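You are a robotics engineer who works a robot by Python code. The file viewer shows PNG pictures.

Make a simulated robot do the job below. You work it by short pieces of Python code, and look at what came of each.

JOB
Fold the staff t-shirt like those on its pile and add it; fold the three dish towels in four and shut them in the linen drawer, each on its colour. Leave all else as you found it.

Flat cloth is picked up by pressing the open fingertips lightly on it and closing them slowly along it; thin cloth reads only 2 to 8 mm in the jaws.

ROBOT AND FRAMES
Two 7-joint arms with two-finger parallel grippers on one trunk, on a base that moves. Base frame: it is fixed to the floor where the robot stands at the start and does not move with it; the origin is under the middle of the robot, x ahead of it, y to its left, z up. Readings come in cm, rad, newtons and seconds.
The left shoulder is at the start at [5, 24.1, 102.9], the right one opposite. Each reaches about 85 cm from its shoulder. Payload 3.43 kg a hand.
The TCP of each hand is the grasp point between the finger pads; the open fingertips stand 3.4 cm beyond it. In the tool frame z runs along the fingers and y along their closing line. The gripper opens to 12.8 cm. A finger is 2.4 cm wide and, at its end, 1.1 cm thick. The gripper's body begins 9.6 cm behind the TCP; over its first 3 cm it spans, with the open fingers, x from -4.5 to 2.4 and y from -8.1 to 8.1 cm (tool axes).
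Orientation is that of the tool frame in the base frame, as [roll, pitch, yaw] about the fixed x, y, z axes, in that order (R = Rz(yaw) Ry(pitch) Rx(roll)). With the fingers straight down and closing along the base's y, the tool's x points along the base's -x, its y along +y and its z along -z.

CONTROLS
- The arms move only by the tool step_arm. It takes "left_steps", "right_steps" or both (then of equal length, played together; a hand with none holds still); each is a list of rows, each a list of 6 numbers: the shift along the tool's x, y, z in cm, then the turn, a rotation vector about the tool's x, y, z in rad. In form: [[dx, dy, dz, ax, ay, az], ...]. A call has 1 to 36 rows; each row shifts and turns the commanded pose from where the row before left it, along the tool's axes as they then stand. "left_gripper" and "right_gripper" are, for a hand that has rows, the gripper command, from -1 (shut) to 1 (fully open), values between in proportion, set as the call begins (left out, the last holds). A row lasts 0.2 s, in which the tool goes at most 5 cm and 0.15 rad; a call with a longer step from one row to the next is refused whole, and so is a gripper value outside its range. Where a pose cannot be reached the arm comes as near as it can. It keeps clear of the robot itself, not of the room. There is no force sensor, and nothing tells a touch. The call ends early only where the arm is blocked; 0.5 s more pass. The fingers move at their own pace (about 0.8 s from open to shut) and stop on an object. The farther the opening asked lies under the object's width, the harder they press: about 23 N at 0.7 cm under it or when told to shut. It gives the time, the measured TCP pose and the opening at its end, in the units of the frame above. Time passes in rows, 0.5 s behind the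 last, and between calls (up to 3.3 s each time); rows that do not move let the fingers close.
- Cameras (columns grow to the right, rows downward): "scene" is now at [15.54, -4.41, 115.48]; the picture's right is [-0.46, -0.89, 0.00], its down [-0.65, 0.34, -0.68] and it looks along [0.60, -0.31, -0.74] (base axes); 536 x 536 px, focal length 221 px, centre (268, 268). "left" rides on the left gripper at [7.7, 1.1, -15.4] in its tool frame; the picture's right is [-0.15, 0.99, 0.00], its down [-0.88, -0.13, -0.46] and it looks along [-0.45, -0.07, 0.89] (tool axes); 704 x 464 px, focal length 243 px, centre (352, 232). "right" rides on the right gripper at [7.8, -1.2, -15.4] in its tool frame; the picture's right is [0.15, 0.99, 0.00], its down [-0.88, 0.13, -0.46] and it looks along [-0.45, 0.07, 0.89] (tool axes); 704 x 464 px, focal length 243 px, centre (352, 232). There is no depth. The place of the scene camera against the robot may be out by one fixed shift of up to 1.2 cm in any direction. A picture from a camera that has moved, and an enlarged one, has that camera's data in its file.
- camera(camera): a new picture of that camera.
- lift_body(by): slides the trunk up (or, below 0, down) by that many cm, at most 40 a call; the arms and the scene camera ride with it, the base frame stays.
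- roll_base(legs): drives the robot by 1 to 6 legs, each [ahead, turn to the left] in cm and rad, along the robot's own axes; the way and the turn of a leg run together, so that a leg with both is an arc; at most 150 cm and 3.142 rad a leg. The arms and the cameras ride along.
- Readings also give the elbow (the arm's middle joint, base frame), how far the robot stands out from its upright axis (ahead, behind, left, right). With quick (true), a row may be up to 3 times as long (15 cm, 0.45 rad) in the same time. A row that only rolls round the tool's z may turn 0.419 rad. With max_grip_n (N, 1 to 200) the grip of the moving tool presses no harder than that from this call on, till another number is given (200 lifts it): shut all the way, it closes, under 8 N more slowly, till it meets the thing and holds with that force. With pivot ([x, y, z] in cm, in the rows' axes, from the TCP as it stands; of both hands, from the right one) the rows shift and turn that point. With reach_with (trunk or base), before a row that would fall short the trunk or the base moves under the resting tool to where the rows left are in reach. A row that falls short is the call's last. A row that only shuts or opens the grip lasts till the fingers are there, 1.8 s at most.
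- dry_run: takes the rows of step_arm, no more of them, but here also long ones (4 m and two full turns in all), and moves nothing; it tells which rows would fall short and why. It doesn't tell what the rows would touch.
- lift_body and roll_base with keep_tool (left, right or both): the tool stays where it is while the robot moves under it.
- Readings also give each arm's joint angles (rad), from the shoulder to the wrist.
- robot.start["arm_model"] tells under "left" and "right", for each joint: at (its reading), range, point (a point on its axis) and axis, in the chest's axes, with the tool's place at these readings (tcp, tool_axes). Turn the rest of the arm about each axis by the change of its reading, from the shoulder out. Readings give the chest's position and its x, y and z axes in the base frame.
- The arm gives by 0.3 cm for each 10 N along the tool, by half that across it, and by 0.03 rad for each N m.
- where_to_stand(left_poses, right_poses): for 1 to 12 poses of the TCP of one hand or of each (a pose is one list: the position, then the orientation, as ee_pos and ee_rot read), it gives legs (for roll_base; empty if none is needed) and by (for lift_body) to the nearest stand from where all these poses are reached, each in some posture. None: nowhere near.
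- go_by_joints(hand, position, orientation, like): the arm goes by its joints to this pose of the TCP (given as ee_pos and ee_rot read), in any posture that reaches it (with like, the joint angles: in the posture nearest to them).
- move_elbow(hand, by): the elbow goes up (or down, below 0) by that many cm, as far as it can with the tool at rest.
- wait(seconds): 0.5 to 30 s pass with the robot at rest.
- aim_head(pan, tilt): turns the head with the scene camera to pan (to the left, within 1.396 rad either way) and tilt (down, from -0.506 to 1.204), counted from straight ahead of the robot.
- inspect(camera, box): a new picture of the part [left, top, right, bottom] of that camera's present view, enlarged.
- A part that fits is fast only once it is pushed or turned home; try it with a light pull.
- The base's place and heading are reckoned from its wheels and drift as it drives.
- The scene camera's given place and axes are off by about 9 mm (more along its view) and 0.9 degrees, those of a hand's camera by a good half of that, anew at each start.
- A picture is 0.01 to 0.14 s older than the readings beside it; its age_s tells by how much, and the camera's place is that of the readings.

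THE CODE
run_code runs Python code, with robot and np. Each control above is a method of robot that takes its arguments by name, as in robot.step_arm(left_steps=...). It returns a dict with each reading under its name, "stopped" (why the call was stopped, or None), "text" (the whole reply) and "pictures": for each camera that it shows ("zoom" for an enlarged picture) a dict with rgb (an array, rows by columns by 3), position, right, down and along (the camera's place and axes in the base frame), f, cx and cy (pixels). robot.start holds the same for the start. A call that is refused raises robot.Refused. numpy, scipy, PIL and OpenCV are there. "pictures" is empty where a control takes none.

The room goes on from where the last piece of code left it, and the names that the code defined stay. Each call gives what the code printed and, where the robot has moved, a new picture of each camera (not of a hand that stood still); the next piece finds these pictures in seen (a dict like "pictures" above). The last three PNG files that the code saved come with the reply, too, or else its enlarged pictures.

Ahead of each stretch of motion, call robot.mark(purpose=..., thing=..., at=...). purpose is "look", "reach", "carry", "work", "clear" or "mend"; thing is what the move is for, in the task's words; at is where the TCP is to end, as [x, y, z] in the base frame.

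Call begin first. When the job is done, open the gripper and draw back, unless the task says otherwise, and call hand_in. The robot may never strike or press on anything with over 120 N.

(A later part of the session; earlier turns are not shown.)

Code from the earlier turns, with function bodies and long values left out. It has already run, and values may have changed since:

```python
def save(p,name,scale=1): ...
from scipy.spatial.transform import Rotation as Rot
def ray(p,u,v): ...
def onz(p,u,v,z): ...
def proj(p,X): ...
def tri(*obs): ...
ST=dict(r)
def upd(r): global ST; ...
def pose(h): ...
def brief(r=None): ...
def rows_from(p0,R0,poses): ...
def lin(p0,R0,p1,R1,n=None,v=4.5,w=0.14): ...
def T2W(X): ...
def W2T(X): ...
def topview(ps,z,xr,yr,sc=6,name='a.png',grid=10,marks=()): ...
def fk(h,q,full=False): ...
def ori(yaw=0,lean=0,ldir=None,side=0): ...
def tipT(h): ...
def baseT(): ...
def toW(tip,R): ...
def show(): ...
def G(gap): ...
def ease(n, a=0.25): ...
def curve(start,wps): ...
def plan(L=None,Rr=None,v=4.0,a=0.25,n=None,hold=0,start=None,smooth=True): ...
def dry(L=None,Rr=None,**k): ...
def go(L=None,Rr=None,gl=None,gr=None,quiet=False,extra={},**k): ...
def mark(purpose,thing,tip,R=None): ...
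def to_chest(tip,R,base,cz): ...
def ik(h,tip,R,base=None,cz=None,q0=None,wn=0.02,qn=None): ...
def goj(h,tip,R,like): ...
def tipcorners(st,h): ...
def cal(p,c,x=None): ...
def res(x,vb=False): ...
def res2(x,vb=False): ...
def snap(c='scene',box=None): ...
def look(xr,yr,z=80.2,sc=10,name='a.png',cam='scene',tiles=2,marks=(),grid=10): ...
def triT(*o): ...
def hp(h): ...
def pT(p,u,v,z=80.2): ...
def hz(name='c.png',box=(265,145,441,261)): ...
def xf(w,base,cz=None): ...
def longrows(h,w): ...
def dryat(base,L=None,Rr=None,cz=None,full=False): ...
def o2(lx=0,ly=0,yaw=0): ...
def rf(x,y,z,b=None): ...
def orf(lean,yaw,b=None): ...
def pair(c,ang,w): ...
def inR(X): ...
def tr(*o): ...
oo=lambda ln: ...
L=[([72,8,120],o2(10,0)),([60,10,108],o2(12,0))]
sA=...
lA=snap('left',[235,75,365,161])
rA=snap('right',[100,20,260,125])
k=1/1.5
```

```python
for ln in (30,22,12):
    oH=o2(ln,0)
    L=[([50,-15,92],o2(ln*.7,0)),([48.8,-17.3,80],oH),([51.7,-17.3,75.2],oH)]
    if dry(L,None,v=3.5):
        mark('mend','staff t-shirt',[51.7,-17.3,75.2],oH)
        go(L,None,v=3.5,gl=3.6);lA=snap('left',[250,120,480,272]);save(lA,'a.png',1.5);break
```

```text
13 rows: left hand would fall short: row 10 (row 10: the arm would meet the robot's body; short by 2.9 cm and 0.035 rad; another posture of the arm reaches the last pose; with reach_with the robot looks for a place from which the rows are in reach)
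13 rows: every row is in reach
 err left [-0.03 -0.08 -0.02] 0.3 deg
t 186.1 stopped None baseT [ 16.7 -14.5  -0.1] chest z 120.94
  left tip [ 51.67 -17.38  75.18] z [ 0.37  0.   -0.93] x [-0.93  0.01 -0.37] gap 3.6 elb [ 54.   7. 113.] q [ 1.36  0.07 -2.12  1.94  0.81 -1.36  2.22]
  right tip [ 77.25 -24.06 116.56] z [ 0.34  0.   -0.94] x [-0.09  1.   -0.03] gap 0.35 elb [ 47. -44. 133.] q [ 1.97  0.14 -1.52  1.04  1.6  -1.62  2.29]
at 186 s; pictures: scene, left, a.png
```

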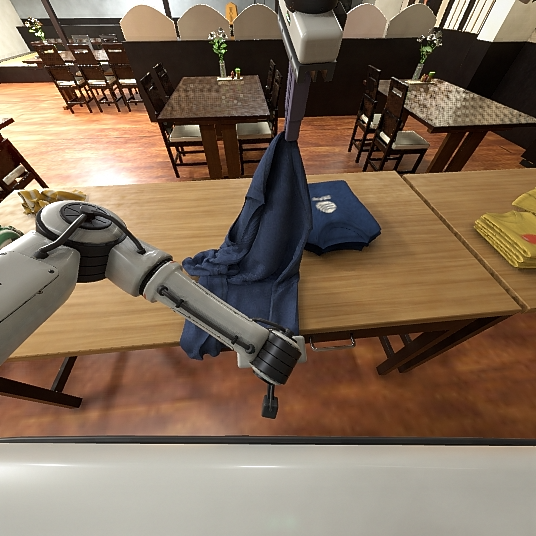

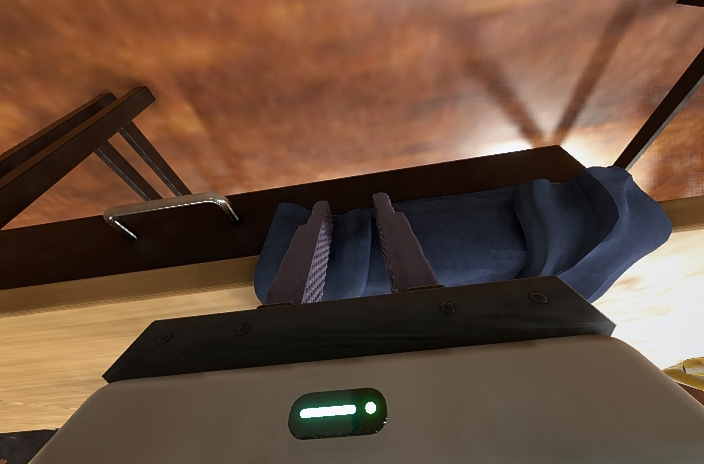

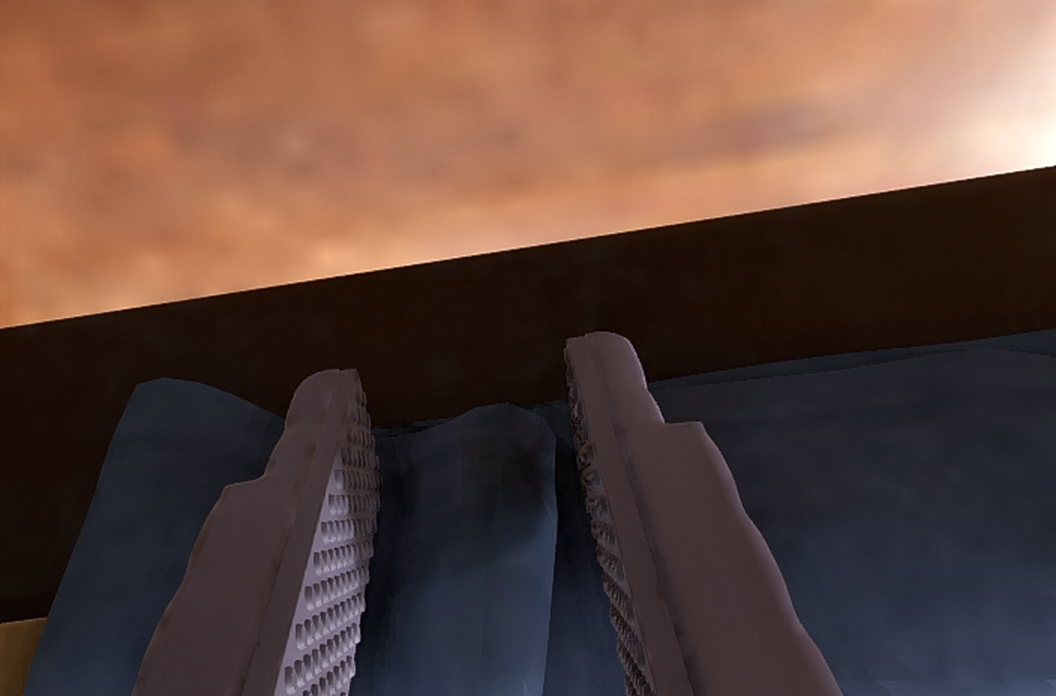

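```python
mark('mend','staff t-shirt',[51.9,-17.2,75.1])
go([([51.95,-17.2,75.1],o2(22,0))],None,n=1,a=0,hold=3,gl=0)
if ST['left_finger_gap']>0.15:
    L=[([49,-15,86],o2(18,0,-10)),([53,-6,108],o2(18,0,-45)),([63,5,130],o2(40,0,-80)),(rf(54,29.5,147),orf(68,-90))]
    Rr=[([76,-26,119],o2(22,0,-88)),([73,-33,127],o2(32,0,-90)),([69,-42,138],o2(50,0,-92)),(rf(54,-29.5,147),orf(68,-90))]
    if dry(L,Rr,v=4):
        mark('mend','staff t-shirt',L[-1][0],L[-1][1])
        go(L,Rr,v=4)
        upd(robot.aim_head(pan=0.0,tilt=0.4));save(snap(),'a.png',2)
```

```text
err left [-0.1  -0.05  0.07] 0.4 deg
t 187.4 stopped None baseT [ 16.7 -14.5  -0.1] chest z 120.94
  left tip [ 51.85 -17.25  75.17] z [ 0.37 -0.01 -0.93] x [-0.93 -0.   -0.37] gap 0.23 elb [ 54.   7. 114.] q [ 1.36  0.09 -2.12  1.95  0.8  -1.35  2.22]
  right tip [ 77.25 -24.06 116.57] z [ 0.34  0.   -0.94] x [-0.09  1.   -0.03] gap 0.35 elb [ 47. -44. 133.] q [ 1.97  0.14 -1.52  1.04  1.6  -1.62  2.29]
24 rows: every row is in reach
 err left [-0.16 -0.08  0.3 ] 0.6 deg
 err right [-0.03  0.07  0.14] 0.3 deg
t 192.8 stopped None baseT [ 16.7 -14.5  -0.1] chest z 120.74
  left tip [ 73.12   9.6  147.3 ] z [ 0.92 -0.08 -0.37] x [0.09 1.   0.  ] gap 0.24 elb [ 39.  31. 136.] q [ 2.42  0.93 -1.38  1.67  1.36 -1.52 -0.84]
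  right tip [ 67.59 -48.98 147.14] z [ 0.92 -0.09 -0.38] x [ 0.1  1.  -0. ] gap 0.3 elb [ 31. -64. 135.] q [ 2.36  0.92 -1.29  1.67  1.33 -1.55  2.29]
at 194 s; pictures: scene, right, left, a.png
```

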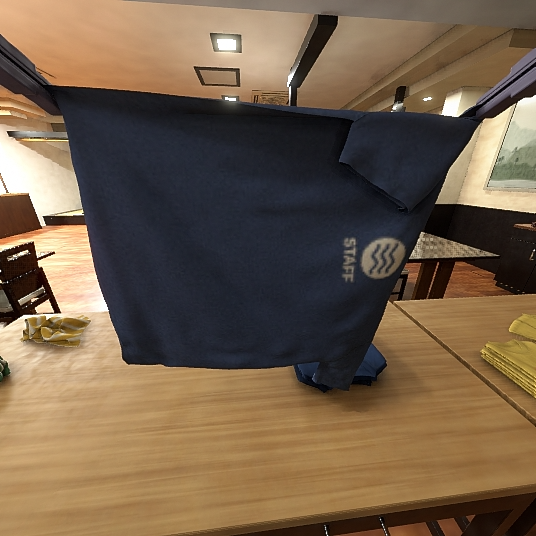

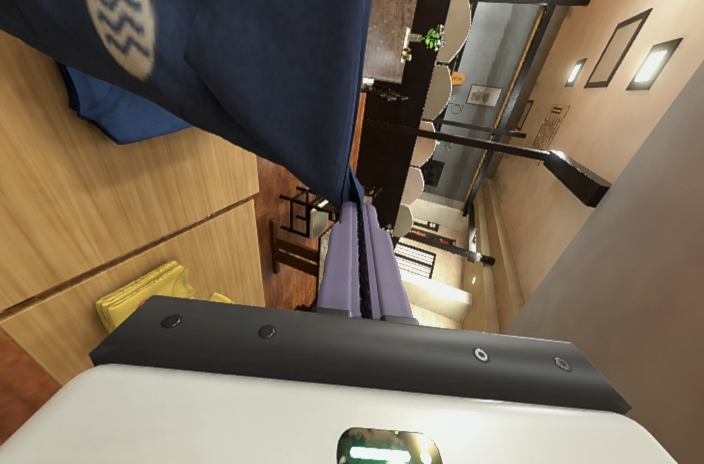

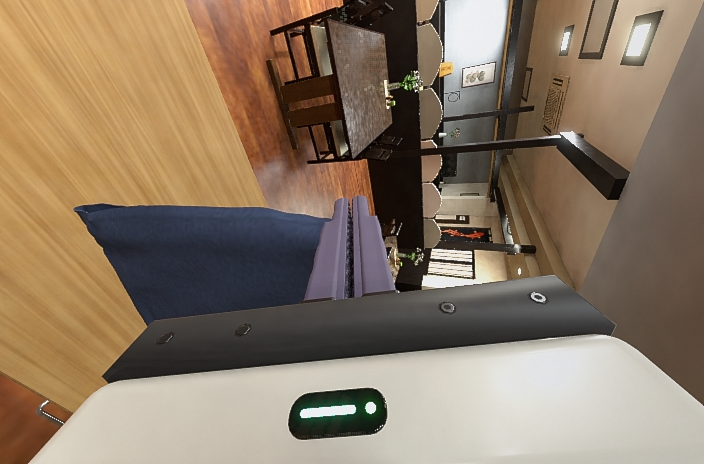

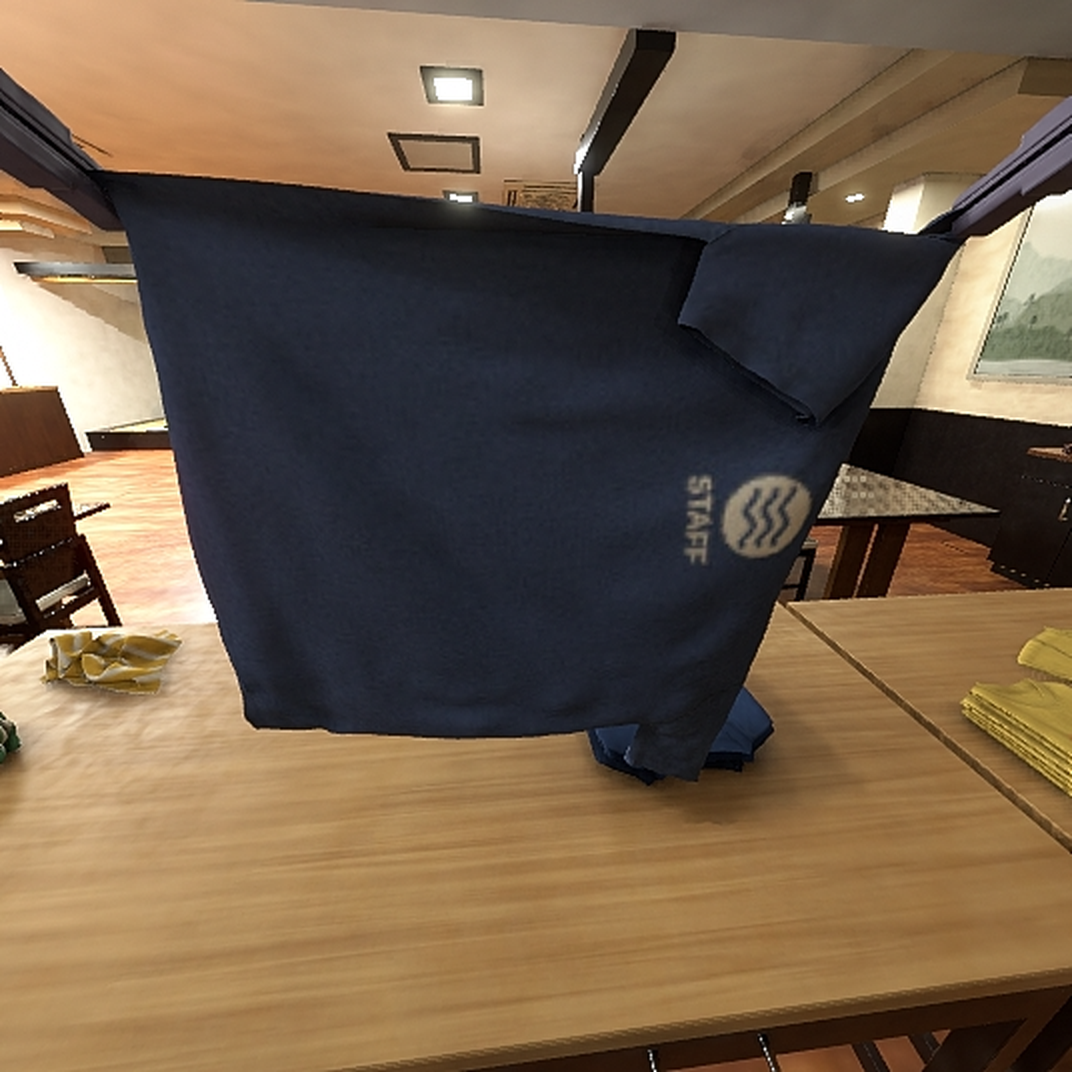

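```python
def orz(az,lean,yaw,b=None):
    b=baseT() if b is None else b
    return Rot.from_euler('z',b[2]+np.radians(az))*o2(lean,0,yaw)
L=[(rf(54,30.3,147.5),orf(68,-90))];Rr=[(rf(54,-30.5,147.5),orz(55,68,0))]
if dry(L,Rr):
    mark('mend','staff t-shirt',Rr[-1][0],Rr[-1][1])
    go(L,Rr);save(snap(),'a.png',2)
```

```text
18 rows: every row is in reach
 err left [-0.02  0.04 -0.2 ] 0.5 deg
 err right [-0.08  0.16 -0.06] 0.5 deg
t 198.1 stopped None baseT [ 16.7  -14.49  -0.1 ] chest z 120.85
  left tip [ 73.33  10.52 147.3 ] z [ 0.92 -0.1  -0.38] x [ 0.1   0.99 -0.  ] gap 0.24 elb [ 39.  32. 136.] q [ 2.42  0.95 -1.36  1.66  1.37 -1.51 -0.88]
  right tip [ 67.45 -49.88 147.44] z [ 0.61  0.71 -0.37] x [-0.24 -0.28 -0.93] gap 0.26 elb [ 35. -63. 133.] q [ 2.13  0.88 -1.02  0.89  2.09 -1.63 -0.52]
at 198 s; pictures: scene, right, left, a.png
```

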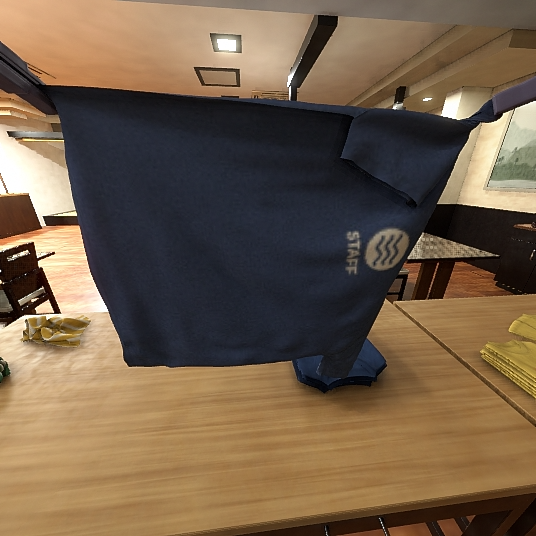

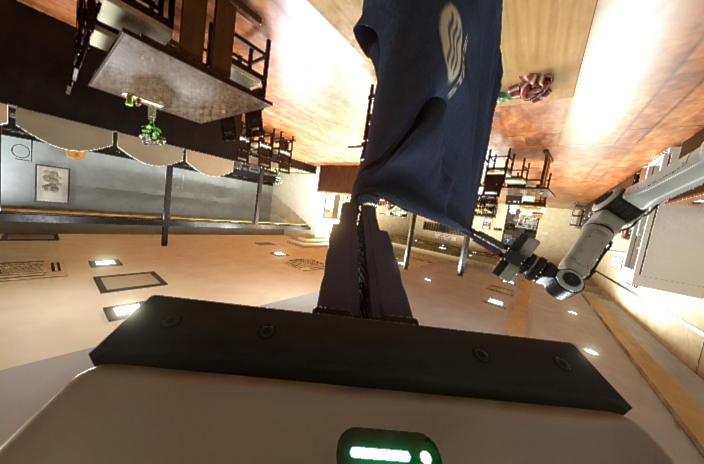

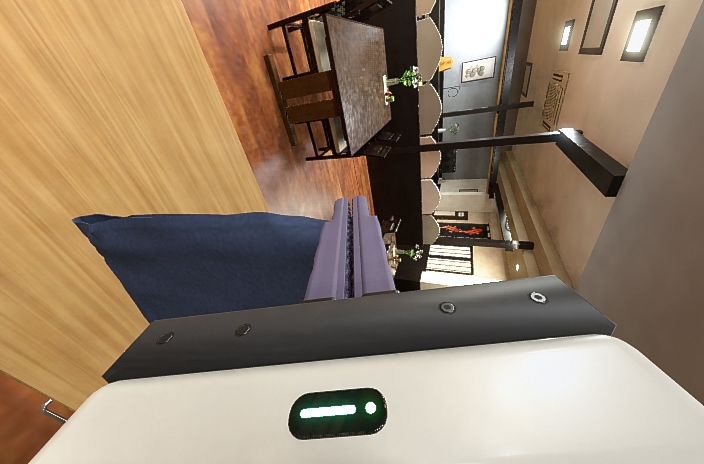

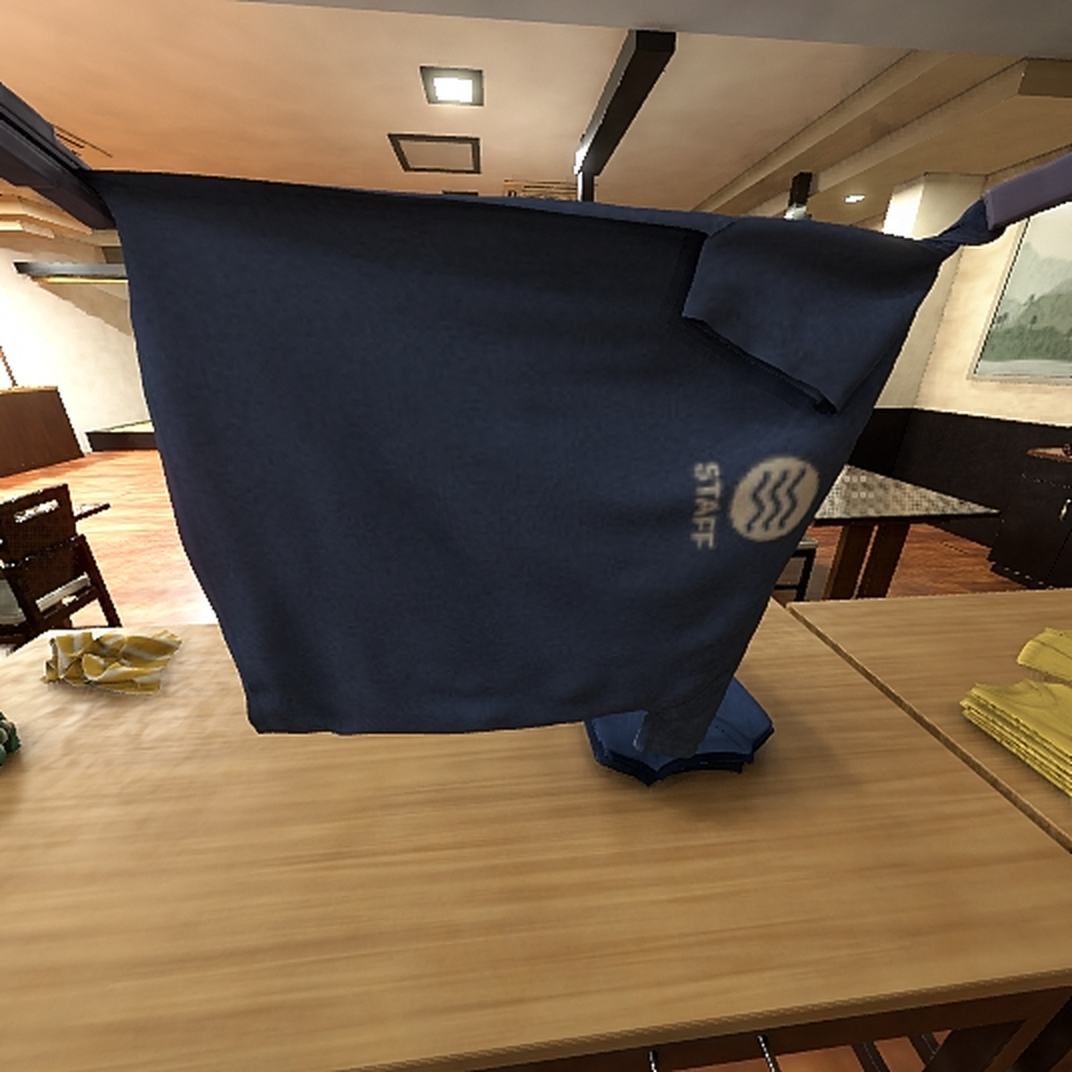

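```python
a=snap('scene',[420,65,520,165]);b=snap('right',[270,0,560,240]);save(a,'a.png',2);save(b,'b.png',1.7)
```

```text
at 199 s; pictures: a.png, b.png
```

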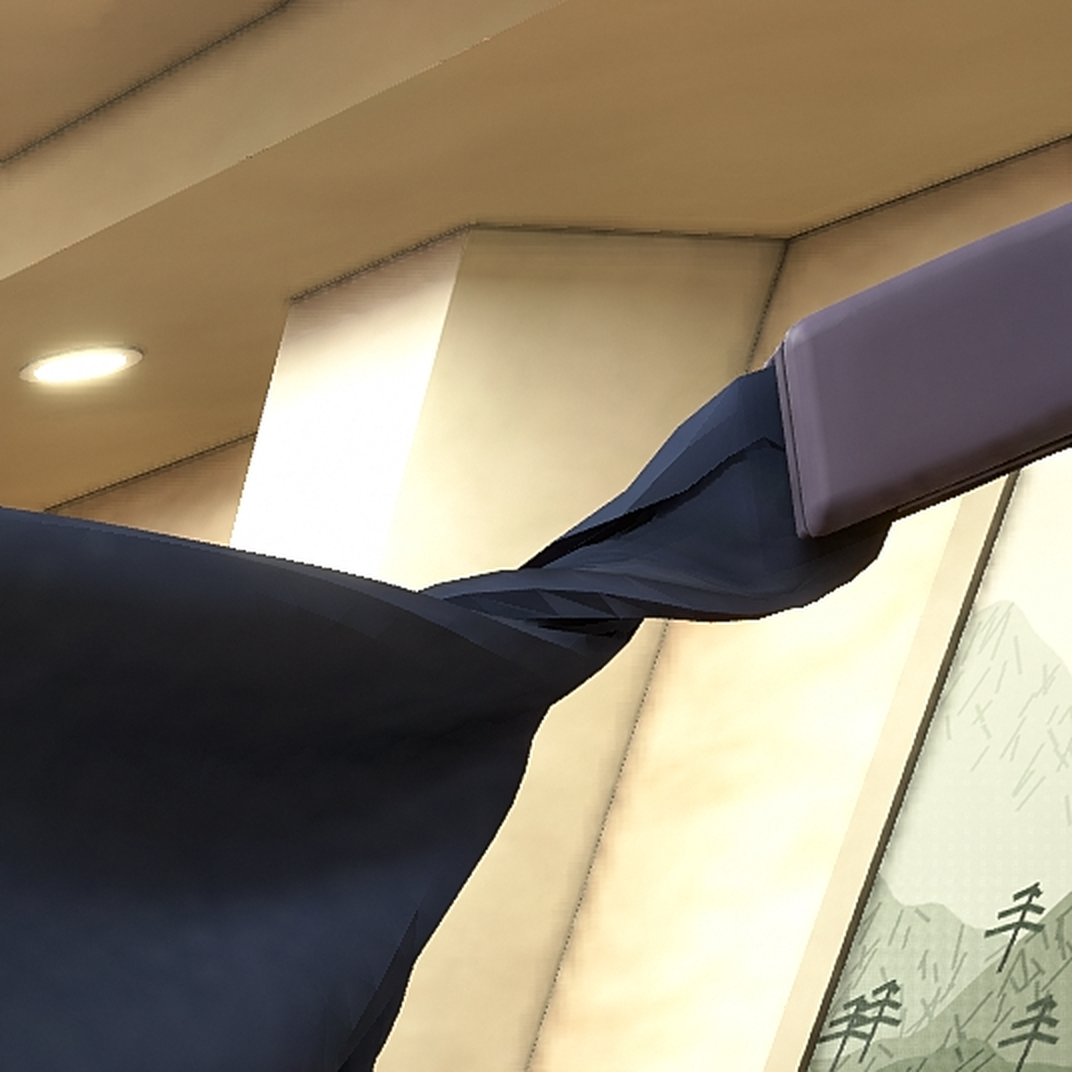

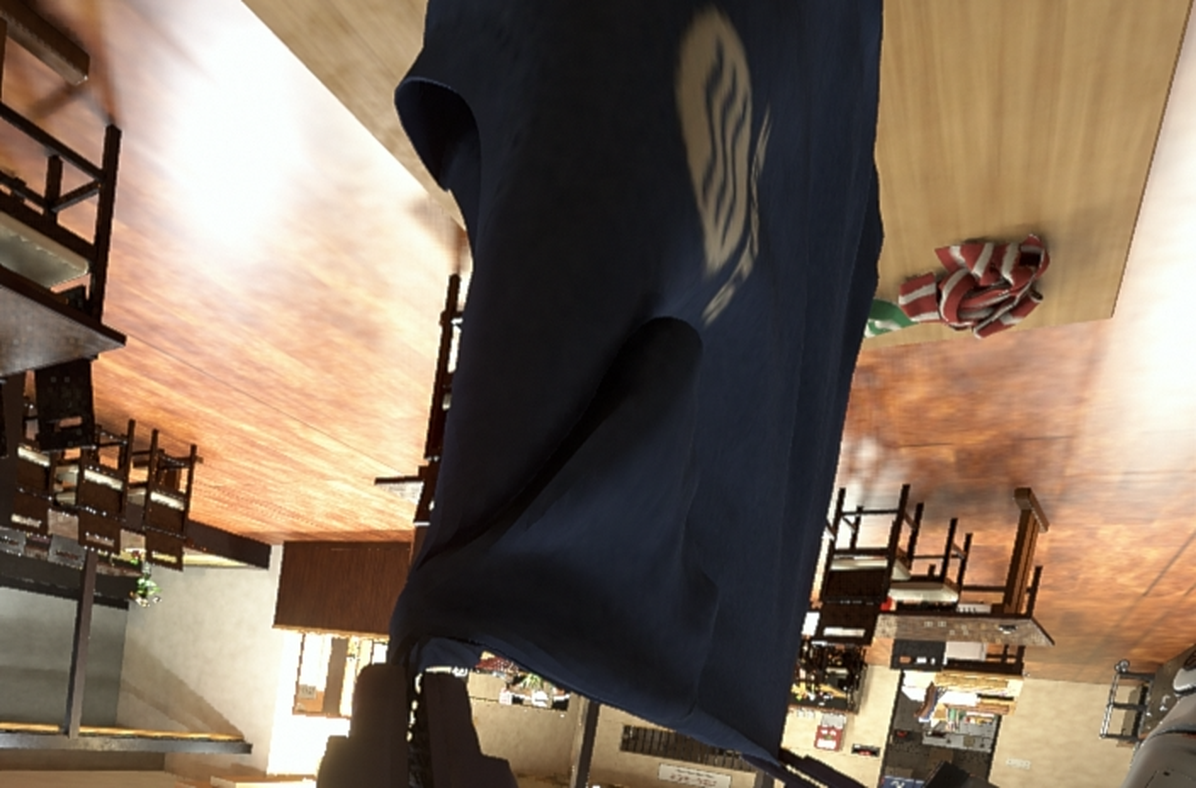

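```python
R0=tipT('right')[1]
for ang in (185,170,150):
    Rr=[(rf(54,-30.5,148+j),R0*Rot.from_euler('z',ang*j/3,degrees=True)) for j in(1,2,3)];L=[(rf(54,30.3,148+j),orf(68,-90)) for j in(1,2,3)]
    if dry(L,Rr): break
mark('mend','staff t-shirt',[86,-14,151])
go(L,Rr)
r=upd(robot.roll_base(legs=[[0,1.41],[25,0],[12,-1.31]]));show();save(snap(),'a.png',2)
```

```text
28 rows: every row is in reach
 err left [-0.07 -0.11  0.06] 0.5 deg
 err right [-0.01 -0.08  0.08] 0.6 deg
t 205.2 stopped None baseT [ 16.7 -14.5  -0.1] chest z 120.61
  left tip [ 73.28  10.38 151.06] z [ 0.93 -0.08 -0.37] x [0.09 1.   0.01] gap 0.24 elb [ 40.  30. 138.] q [ 2.46  0.86 -1.35  1.51  1.37 -1.55 -0.95]
  right tip [ 67.51 -50.11 151.08] z [ 0.6   0.7  -0.37] x [0.3  0.23 0.92] gap 0.29 elb [ 34. -61. 138.] q [ 2.36  0.76 -1.34  0.6   2.26 -1.67  2.59]
t 213.9 stopped None baseT [32.28 16.74 -0.  ] chest z 120.8
  left tip [ 86.02  46.66 151.24] z [ 0.93 -0.   -0.37] x [0. 1. 0.] gap 0.23 elb [ 51.  63. 138.] q [ 2.46  0.86 -1.34  1.5   1.37 -1.55 -0.95]
  right tip [ 86.13 -14.1  150.93] z [ 0.54  0.76 -0.37] x [0.28 0.25 0.92] gap 0.26 elb [ 54. -28. 138.] q [ 2.36  0.75 -1.34  0.59  2.26 -1.67  2.6 ]
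at 214 s; pictures: scene, right, left, a.png
```

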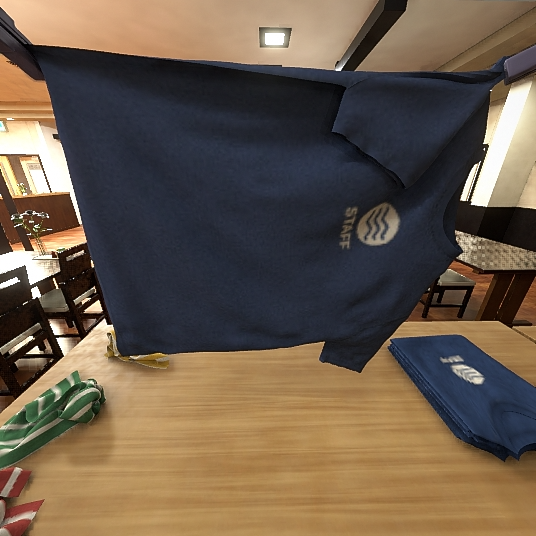

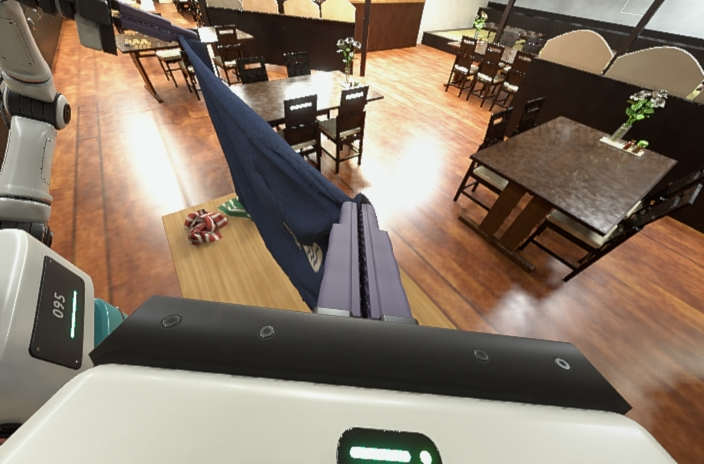

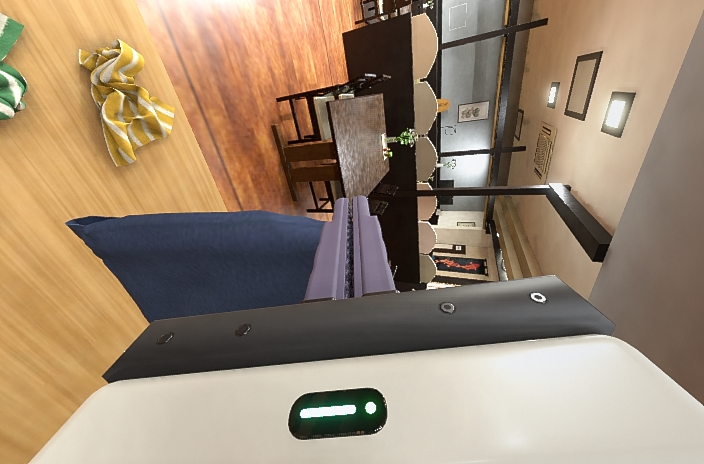

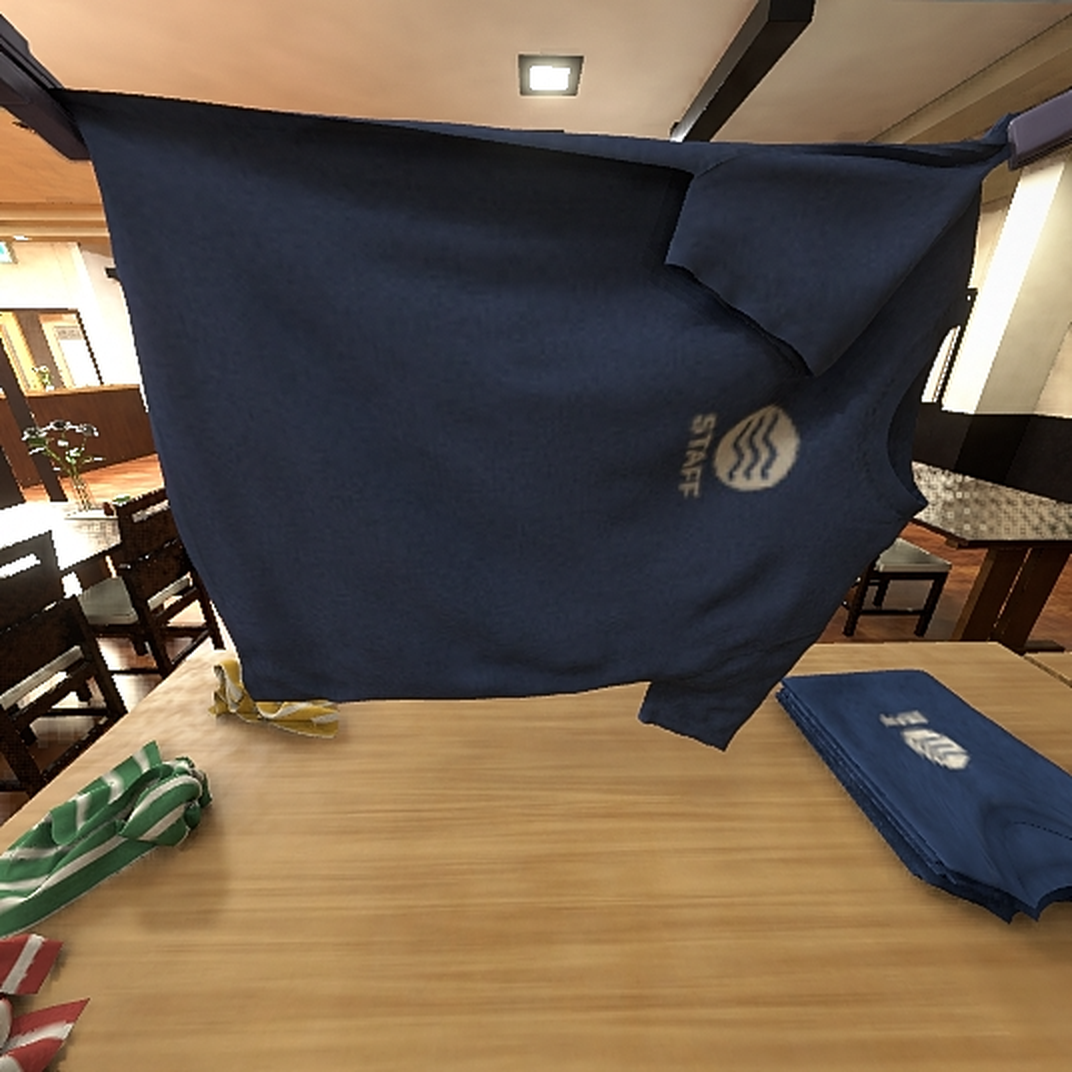

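```python
Sf=snap()
def onX(p,u,v,X):
    o,d=ray(p,u,v);o=W2T(o);d=W2T(d);return o+d*(X-o[0])/d[0]
print([onX(Sf,u,v,86) for u,v in[(362,374),(320,361),(126,349),(463,254),(405,188)]])
def oT(az,lean,yaw): return Rot.from_euler('z',az,degrees=True)*o2(lean,0,yaw)
YL,YR=45.2,-15.7
for xf_,az,yw in((114,12,-165),(113,20,-165),(111,25,-160),(110,30,-170)):
    L=[([102,YL,148],oT(0,78,-90)),([xf_,YL,143.5],oT(0,88,-90)),([98,YL,130],oT(0,70,-90)),([78,YL,113],oT(-10,40,-80)),([60,YL,99],oT(-15,12,-75))]
    Rr=[([102,YR,148],oT(35,78,-172)),([xf_,YR,143.5],oT(az,88,yw)),([98,YR,130],oT(25,70,-165)),([78,YR,113],oT(40,45,-160)),([60,YR,99],oT(55,25,-155))]
    if dry(L,Rr): print(xf_);break
```

```text
[array([86.  , -3.94, 97.88]), array([ 86.  ,   5.7 , 101.58]), array([ 86.  ,  46.8 , 104.66]), array([ 86.  , -16.91, 125.9 ]), array([ 86.  ,  -4.32, 136.65])]
30 rows: left hand would fall short: row 26, 27, 28, 29 (row 26: joint 4 at its end (1 is at the shoulder); short by 2.1 cm and 0.035 rad; the last pose is in reach with the trunk moved by -10.0 cm; with reach_with the robot looks for a place from which the rows are in reach)
30 rows: left hand would fall short: row 26, 27, 28, 29 (row 26: joint 4 at its end (1 is at the shoulder); short by 2.5 cm and 0.052 rad; the last pose is in reach with the trunk moved by -10.0 cm; with reach_with the robot looks for a place from which the rows are in reach)
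29 rows: left hand would fall short: row 25, 26, 27, 28 (row 25: joint 4 at its end (1 is at the shoulder); short by 2.1 cm and 0.035 rad; the last pose is in reach with the trunk moved by -10.0 cm; with reach_with the robot looks for a place from which the rows are in reach)
27 rows: left hand would fall short: row 23, 24, 25, 26 (row 23: joint 4 at its end (1 is at the shoulder); short by 1.7 cm and 0.035 rad; the last pose is in reach with the trunk moved by -10.0 cm; with reach_with the robot looks for a place from which the rows are in reach)
at 216 s; pictures: scene
```

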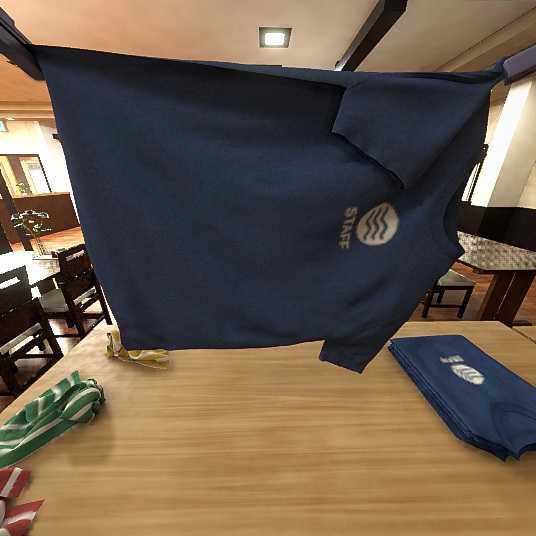

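```python
L=[([102,YL,148],oT(0,78,-90)),([114,YL,142],oT(0,88,-90)),([99,YL,128],oT(-5,70,-90)),([79,YL,112],oT(-40,35,-50)),([62,YL,100],oT(-85,25,-5))]
Rr=[([102,YR,148],oT(35,78,-172)),([114,YR,142],oT(12,88,-165)),([99,YR,128],oT(25,70,-165)),([79,YR,112],oT(45,45,-160)),([62,YR,100],oT(65,28,-160))]
if dry(L,Rr):
    mark('mend','staff t-shirt',[114,YL,142],L[1][1])
    go(L[:2],Rr[:2],v=3.3,quiet=True)
    upd(robot.aim_head(pan=0.0,tilt=0.8));s1=snap();save(s1,'b.png',2)
    print([pT(s1,u,v) for u,v in[(268,268)]])
```

```text
30 rows: every row is in reach
[array([102.03,  17.13,  80.2 ])]
at 221 s; pictures: scene, right, left, b.png
```

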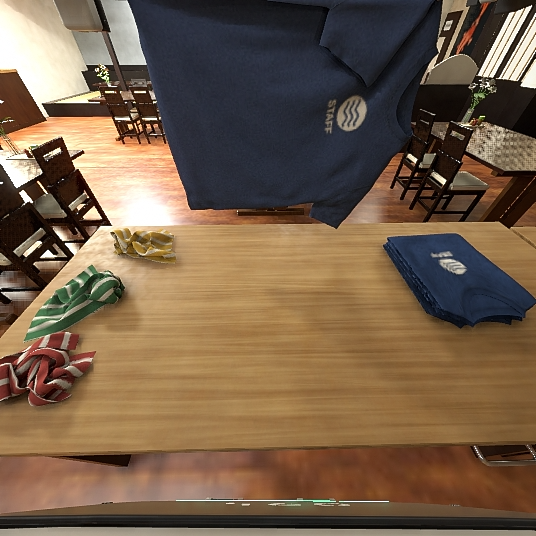

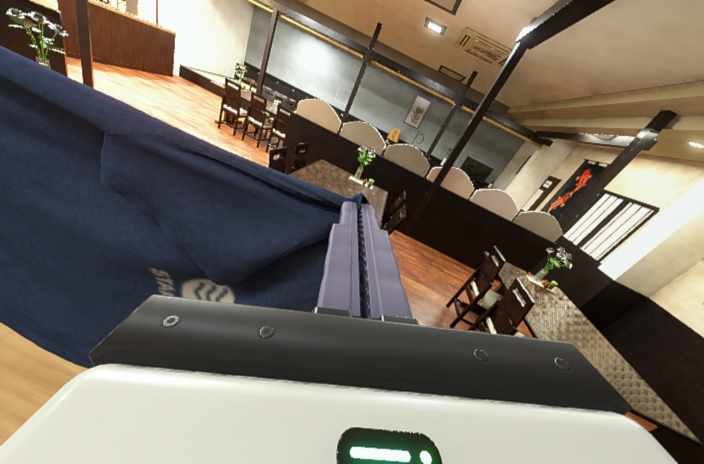

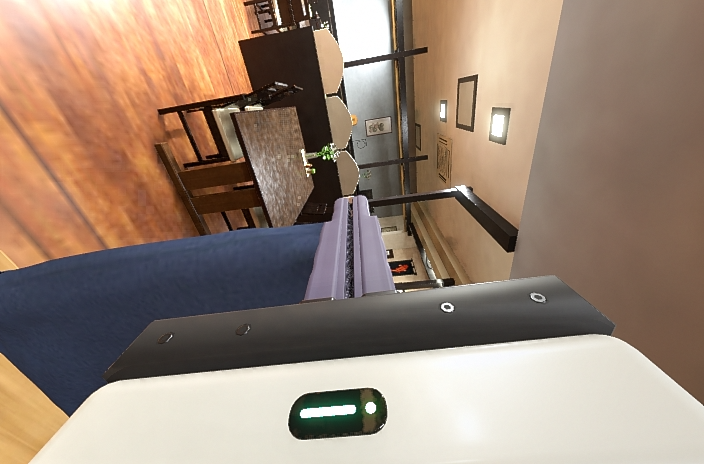

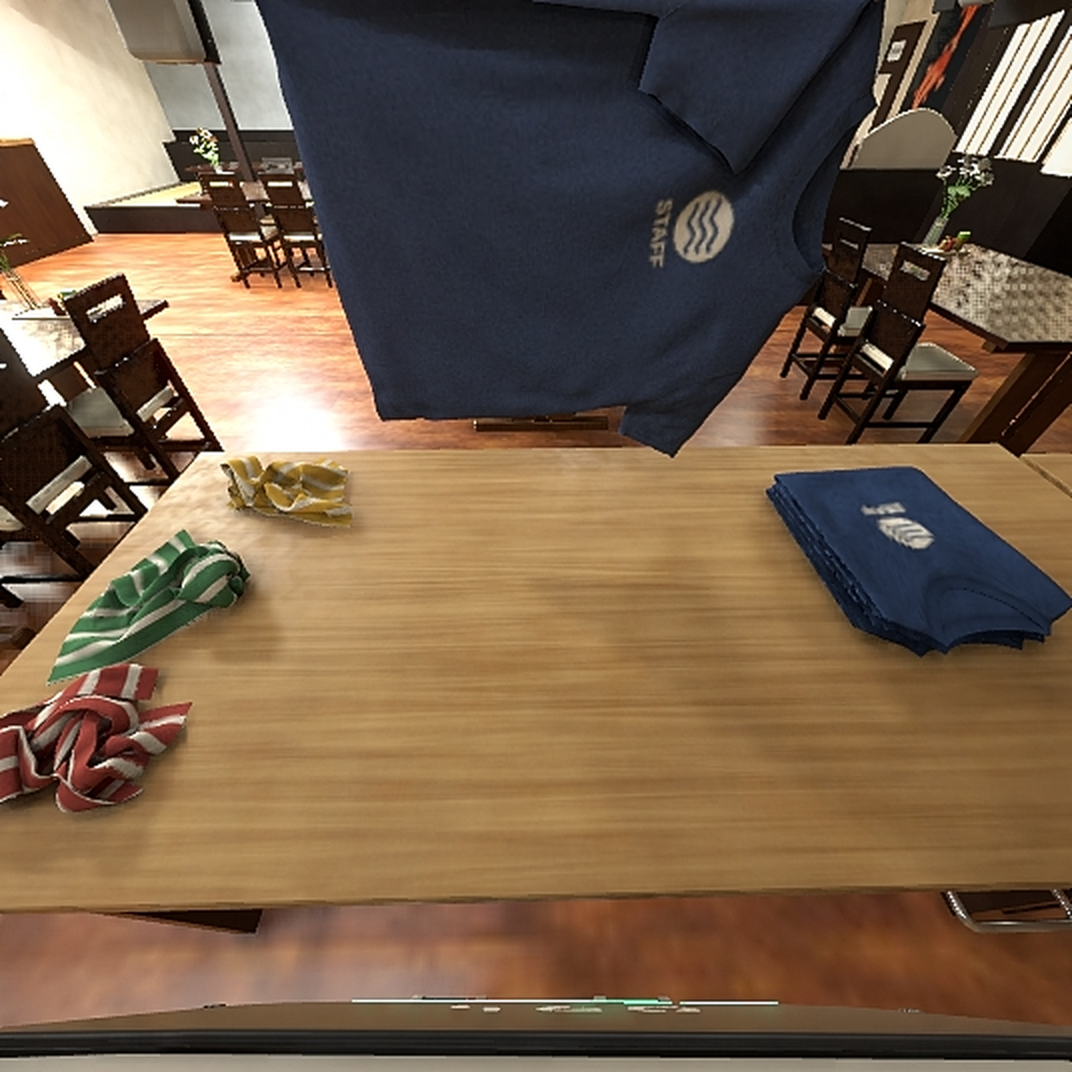

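```python
import inspect as _i
print(baseT(), tipT('left')[0], tipT('right')[0])
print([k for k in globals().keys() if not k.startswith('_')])
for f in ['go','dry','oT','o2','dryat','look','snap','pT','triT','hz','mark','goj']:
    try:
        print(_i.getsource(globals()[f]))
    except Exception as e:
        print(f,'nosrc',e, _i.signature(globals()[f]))
p=snap('scene'); save(p,'a.png',1.6)
```

```text
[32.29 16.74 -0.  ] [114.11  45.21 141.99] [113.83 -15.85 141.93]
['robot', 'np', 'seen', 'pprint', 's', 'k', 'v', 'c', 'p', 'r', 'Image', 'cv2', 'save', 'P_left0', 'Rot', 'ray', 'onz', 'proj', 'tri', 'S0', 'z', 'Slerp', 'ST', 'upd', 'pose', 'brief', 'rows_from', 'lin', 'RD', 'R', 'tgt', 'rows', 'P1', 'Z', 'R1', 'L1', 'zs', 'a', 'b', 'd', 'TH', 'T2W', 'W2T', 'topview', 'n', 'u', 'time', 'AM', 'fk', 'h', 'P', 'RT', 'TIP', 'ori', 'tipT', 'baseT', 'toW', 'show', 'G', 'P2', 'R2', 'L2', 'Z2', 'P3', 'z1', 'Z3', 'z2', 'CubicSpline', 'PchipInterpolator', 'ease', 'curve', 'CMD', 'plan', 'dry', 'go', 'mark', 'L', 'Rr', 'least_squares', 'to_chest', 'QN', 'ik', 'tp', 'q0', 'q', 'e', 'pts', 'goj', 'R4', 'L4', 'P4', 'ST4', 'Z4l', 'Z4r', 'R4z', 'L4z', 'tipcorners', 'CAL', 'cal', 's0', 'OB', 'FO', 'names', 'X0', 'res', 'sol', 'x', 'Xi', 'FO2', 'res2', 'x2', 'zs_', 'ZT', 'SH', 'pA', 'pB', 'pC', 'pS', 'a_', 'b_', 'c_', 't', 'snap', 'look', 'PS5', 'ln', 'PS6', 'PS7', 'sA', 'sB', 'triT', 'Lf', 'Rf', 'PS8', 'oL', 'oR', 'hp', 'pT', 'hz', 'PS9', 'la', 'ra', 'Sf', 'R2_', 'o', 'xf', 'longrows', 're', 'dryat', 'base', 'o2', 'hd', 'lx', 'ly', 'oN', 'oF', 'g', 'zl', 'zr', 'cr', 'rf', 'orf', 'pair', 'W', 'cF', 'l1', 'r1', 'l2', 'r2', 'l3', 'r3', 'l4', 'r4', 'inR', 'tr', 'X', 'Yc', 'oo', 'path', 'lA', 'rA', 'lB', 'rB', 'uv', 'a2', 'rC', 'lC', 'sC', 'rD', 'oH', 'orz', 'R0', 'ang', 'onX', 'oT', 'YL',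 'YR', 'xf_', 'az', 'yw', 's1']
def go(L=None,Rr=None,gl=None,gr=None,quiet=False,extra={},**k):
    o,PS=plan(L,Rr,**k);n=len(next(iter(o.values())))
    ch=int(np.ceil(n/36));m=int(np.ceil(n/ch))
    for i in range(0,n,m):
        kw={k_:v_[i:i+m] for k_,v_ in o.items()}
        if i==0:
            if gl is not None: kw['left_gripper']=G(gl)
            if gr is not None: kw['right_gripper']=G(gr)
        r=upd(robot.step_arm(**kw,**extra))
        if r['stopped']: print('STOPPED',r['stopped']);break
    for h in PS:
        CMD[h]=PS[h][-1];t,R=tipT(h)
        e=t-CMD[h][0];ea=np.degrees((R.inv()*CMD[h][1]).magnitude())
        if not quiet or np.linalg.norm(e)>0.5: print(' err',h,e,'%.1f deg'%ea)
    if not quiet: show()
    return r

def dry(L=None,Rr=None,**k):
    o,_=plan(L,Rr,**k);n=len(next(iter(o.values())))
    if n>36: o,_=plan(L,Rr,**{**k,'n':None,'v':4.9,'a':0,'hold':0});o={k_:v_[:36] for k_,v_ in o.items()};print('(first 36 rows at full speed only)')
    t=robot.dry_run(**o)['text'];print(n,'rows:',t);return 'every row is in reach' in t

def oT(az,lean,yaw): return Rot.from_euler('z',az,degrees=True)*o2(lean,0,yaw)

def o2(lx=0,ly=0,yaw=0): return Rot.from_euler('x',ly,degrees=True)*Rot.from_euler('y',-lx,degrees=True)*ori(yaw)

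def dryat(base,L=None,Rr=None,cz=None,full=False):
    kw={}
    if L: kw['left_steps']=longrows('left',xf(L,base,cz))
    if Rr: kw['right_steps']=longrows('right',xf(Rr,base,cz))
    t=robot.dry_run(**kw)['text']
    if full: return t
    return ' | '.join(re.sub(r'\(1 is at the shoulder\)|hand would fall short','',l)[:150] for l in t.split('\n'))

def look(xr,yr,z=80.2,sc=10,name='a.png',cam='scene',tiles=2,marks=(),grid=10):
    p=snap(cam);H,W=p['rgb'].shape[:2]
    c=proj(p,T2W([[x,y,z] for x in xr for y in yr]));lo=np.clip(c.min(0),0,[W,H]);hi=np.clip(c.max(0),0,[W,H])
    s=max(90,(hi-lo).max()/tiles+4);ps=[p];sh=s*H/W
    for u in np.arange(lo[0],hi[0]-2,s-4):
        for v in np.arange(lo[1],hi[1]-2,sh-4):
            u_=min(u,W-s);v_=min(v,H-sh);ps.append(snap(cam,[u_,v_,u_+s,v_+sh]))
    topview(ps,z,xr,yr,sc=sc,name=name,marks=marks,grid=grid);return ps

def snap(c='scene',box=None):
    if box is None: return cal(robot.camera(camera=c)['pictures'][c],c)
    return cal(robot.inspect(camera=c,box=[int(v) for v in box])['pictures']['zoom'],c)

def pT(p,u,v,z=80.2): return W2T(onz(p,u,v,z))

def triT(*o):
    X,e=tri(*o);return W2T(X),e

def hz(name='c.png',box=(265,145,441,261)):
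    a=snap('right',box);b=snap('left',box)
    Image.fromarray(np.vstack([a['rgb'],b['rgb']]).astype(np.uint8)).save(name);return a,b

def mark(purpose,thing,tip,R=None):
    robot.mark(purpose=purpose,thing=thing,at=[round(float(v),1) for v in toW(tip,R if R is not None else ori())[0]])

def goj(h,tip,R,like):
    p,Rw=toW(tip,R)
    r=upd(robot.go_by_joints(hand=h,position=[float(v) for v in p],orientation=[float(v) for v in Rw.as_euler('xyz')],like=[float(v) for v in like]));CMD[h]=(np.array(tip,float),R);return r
at 222 s; pictures: a.png
```

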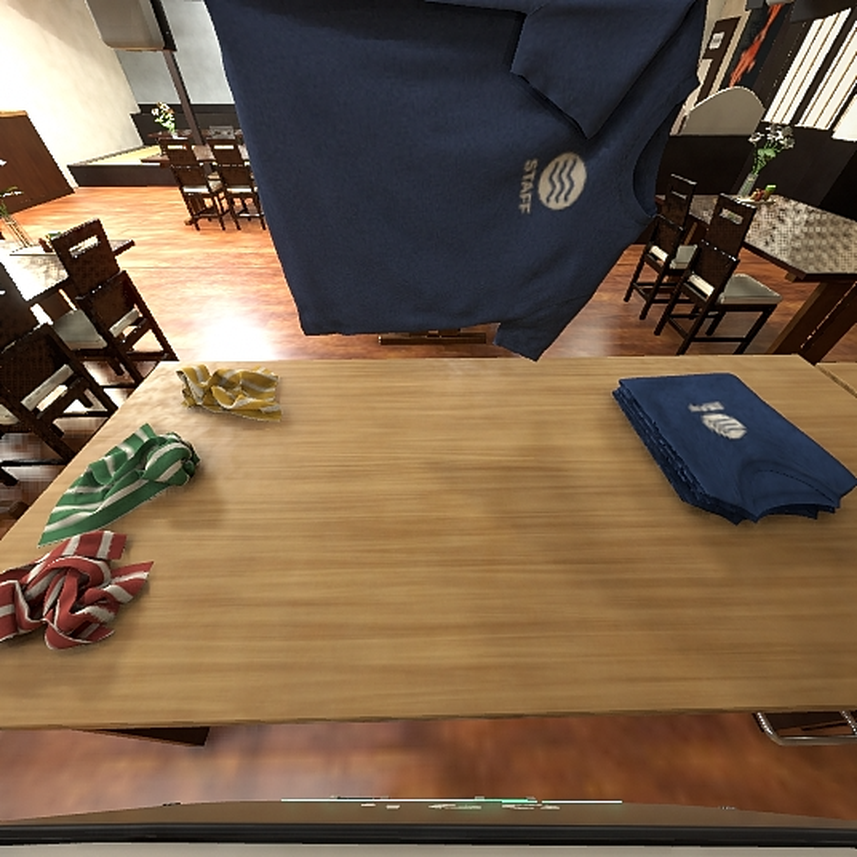

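```python
print(L);print(Rr)
for uv in [(535/1.6,360/1.6),(303/1.6,333/1.6),(497/1.6,322/1.6),(497/1.6,343/1.6),(655/1.6,212/1.6),(587/1.6,135/1.6),(562/1.6,180/1.6)]:
    print(uv,onX(p,*uv,114))
```

```text
[([102, 45.2, 148], Rotation.from_matrix(array([[ 0.  ,  0.21,  0.98],
                            [ 1.  ,  0.  , -0.  ],
                            [-0.  ,  0.98, -0.21]]))), ([114, 45.2, 142], Rotation.from_matrix(array([[-0.  ,  0.03,  1.  ],
                            [ 1.  ,  0.  ,  0.  ],
                            [-0.  ,  1.  , -0.03]]))), ([99, 45.2, 128], Rotation.from_matrix(array([[ 0.09,  0.34,  0.94],
                            [ 1.  , -0.03, -0.08],
                            [-0.  ,  0.94, -0.34]]))), ([79, 45.2, 112], Rotation.from_matrix(array([[ 0.09,  0.89,  0.44],
                            [ 0.93,  0.09, -0.37],
                            [-0.37,  0.44, -0.82]]))), ([62, 45.2, 100], Rotation.from_matrix(array([[ 0.01,  1.  ,  0.04],
                            [ 0.91,  0.01, -0.42],
                            [-0.42,  0.04, -0.91]])))]
[([102, -15.7, 148], Rotation.from_matrix(array([[ 0.09,  0.59,  0.8 ],
                            [ 0.23, -0.79,  0.56],
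                            [ 0.97,  0.14, -0.21]]))), ([114, -15.7, 142], Rotation.from_matrix(array([[-0.02,  0.21,  0.98],
                            [ 0.26, -0.94,  0.21],
                            [ 0.97,  0.26, -0.03]]))), ([99, -15.7, 128], Rotation.from_matrix(array([[ 0.19,  0.49,  0.85],
                            [ 0.37, -0.84,  0.4 ],
                            [ 0.91,  0.24, -0.34]]))), ([79, -15.7, 112], Rotation.from_matrix(array([[ 0.23,  0.84,  0.5 ],
                            [ 0.71, -0.49,  0.5 ],
                            [ 0.66,  0.24, -0.71]]))), ([62, -15.7, 100], Rotation.from_matrix(array([[ 0.04,  0.98,  0.2 ],
                            [ 0.9 , -0.12,  0.43],
                            [ 0.44,  0.16, -0.88]])))]
(334.375, 225.0) [114.    -6.35  89.82]
(189.375, 208.125) [114.    43.38  96.43]
(310.625, 201.25) [114.     3.29  98.94]
(310.625, 214.375) [114.     2.63  94.09]
(409.375, 132.5) [114.   -19.94 118.5 ]
(366.875, 84.375) [114.    -5.75 128.25]
(351.25, 112.5) [114.    -3.57 122.86]
at 222 s; pictures: none, as the robot has not moved
```

```python
if dry(L[2:],Rr[2:],v=3.0):
    mark('work','staff t-shirt',Rr[-1][0],Rr[-1][1])
    go(L[2:],Rr[2:],v=3.0)
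    look((50,130),(-45,65),sc=8)
```

```text
26 rows: every row is in reach
 err left [ 0.36 -0.06 -0.28] 0.5 deg
 err right [ 0.34  0.41 -0.03] 0.9 deg
t 227.5 stopped None baseT [32.29 16.74 -0.  ] chest z 120.73
  left tip [62.36 45.14 99.72] z [ 0.04 -0.42 -0.9 ] x [ 0.01  0.91 -0.42] gap 0.24 elb [ 35.  71. 121.] q [ 1.69  1.71 -1.54  2.29  1.99 -1.4  -0.99]
  right tip [ 62.34 -15.29  99.97] z [ 0.21  0.43 -0.88] x [0.05 0.89 0.44] gap 0.21 elb [ 29. -38. 117.] q [ 1.96  1.91 -1.76  2.34  1.91 -1.4   2.12]
at 228 s; pictures: scene, right, left, a.png
```

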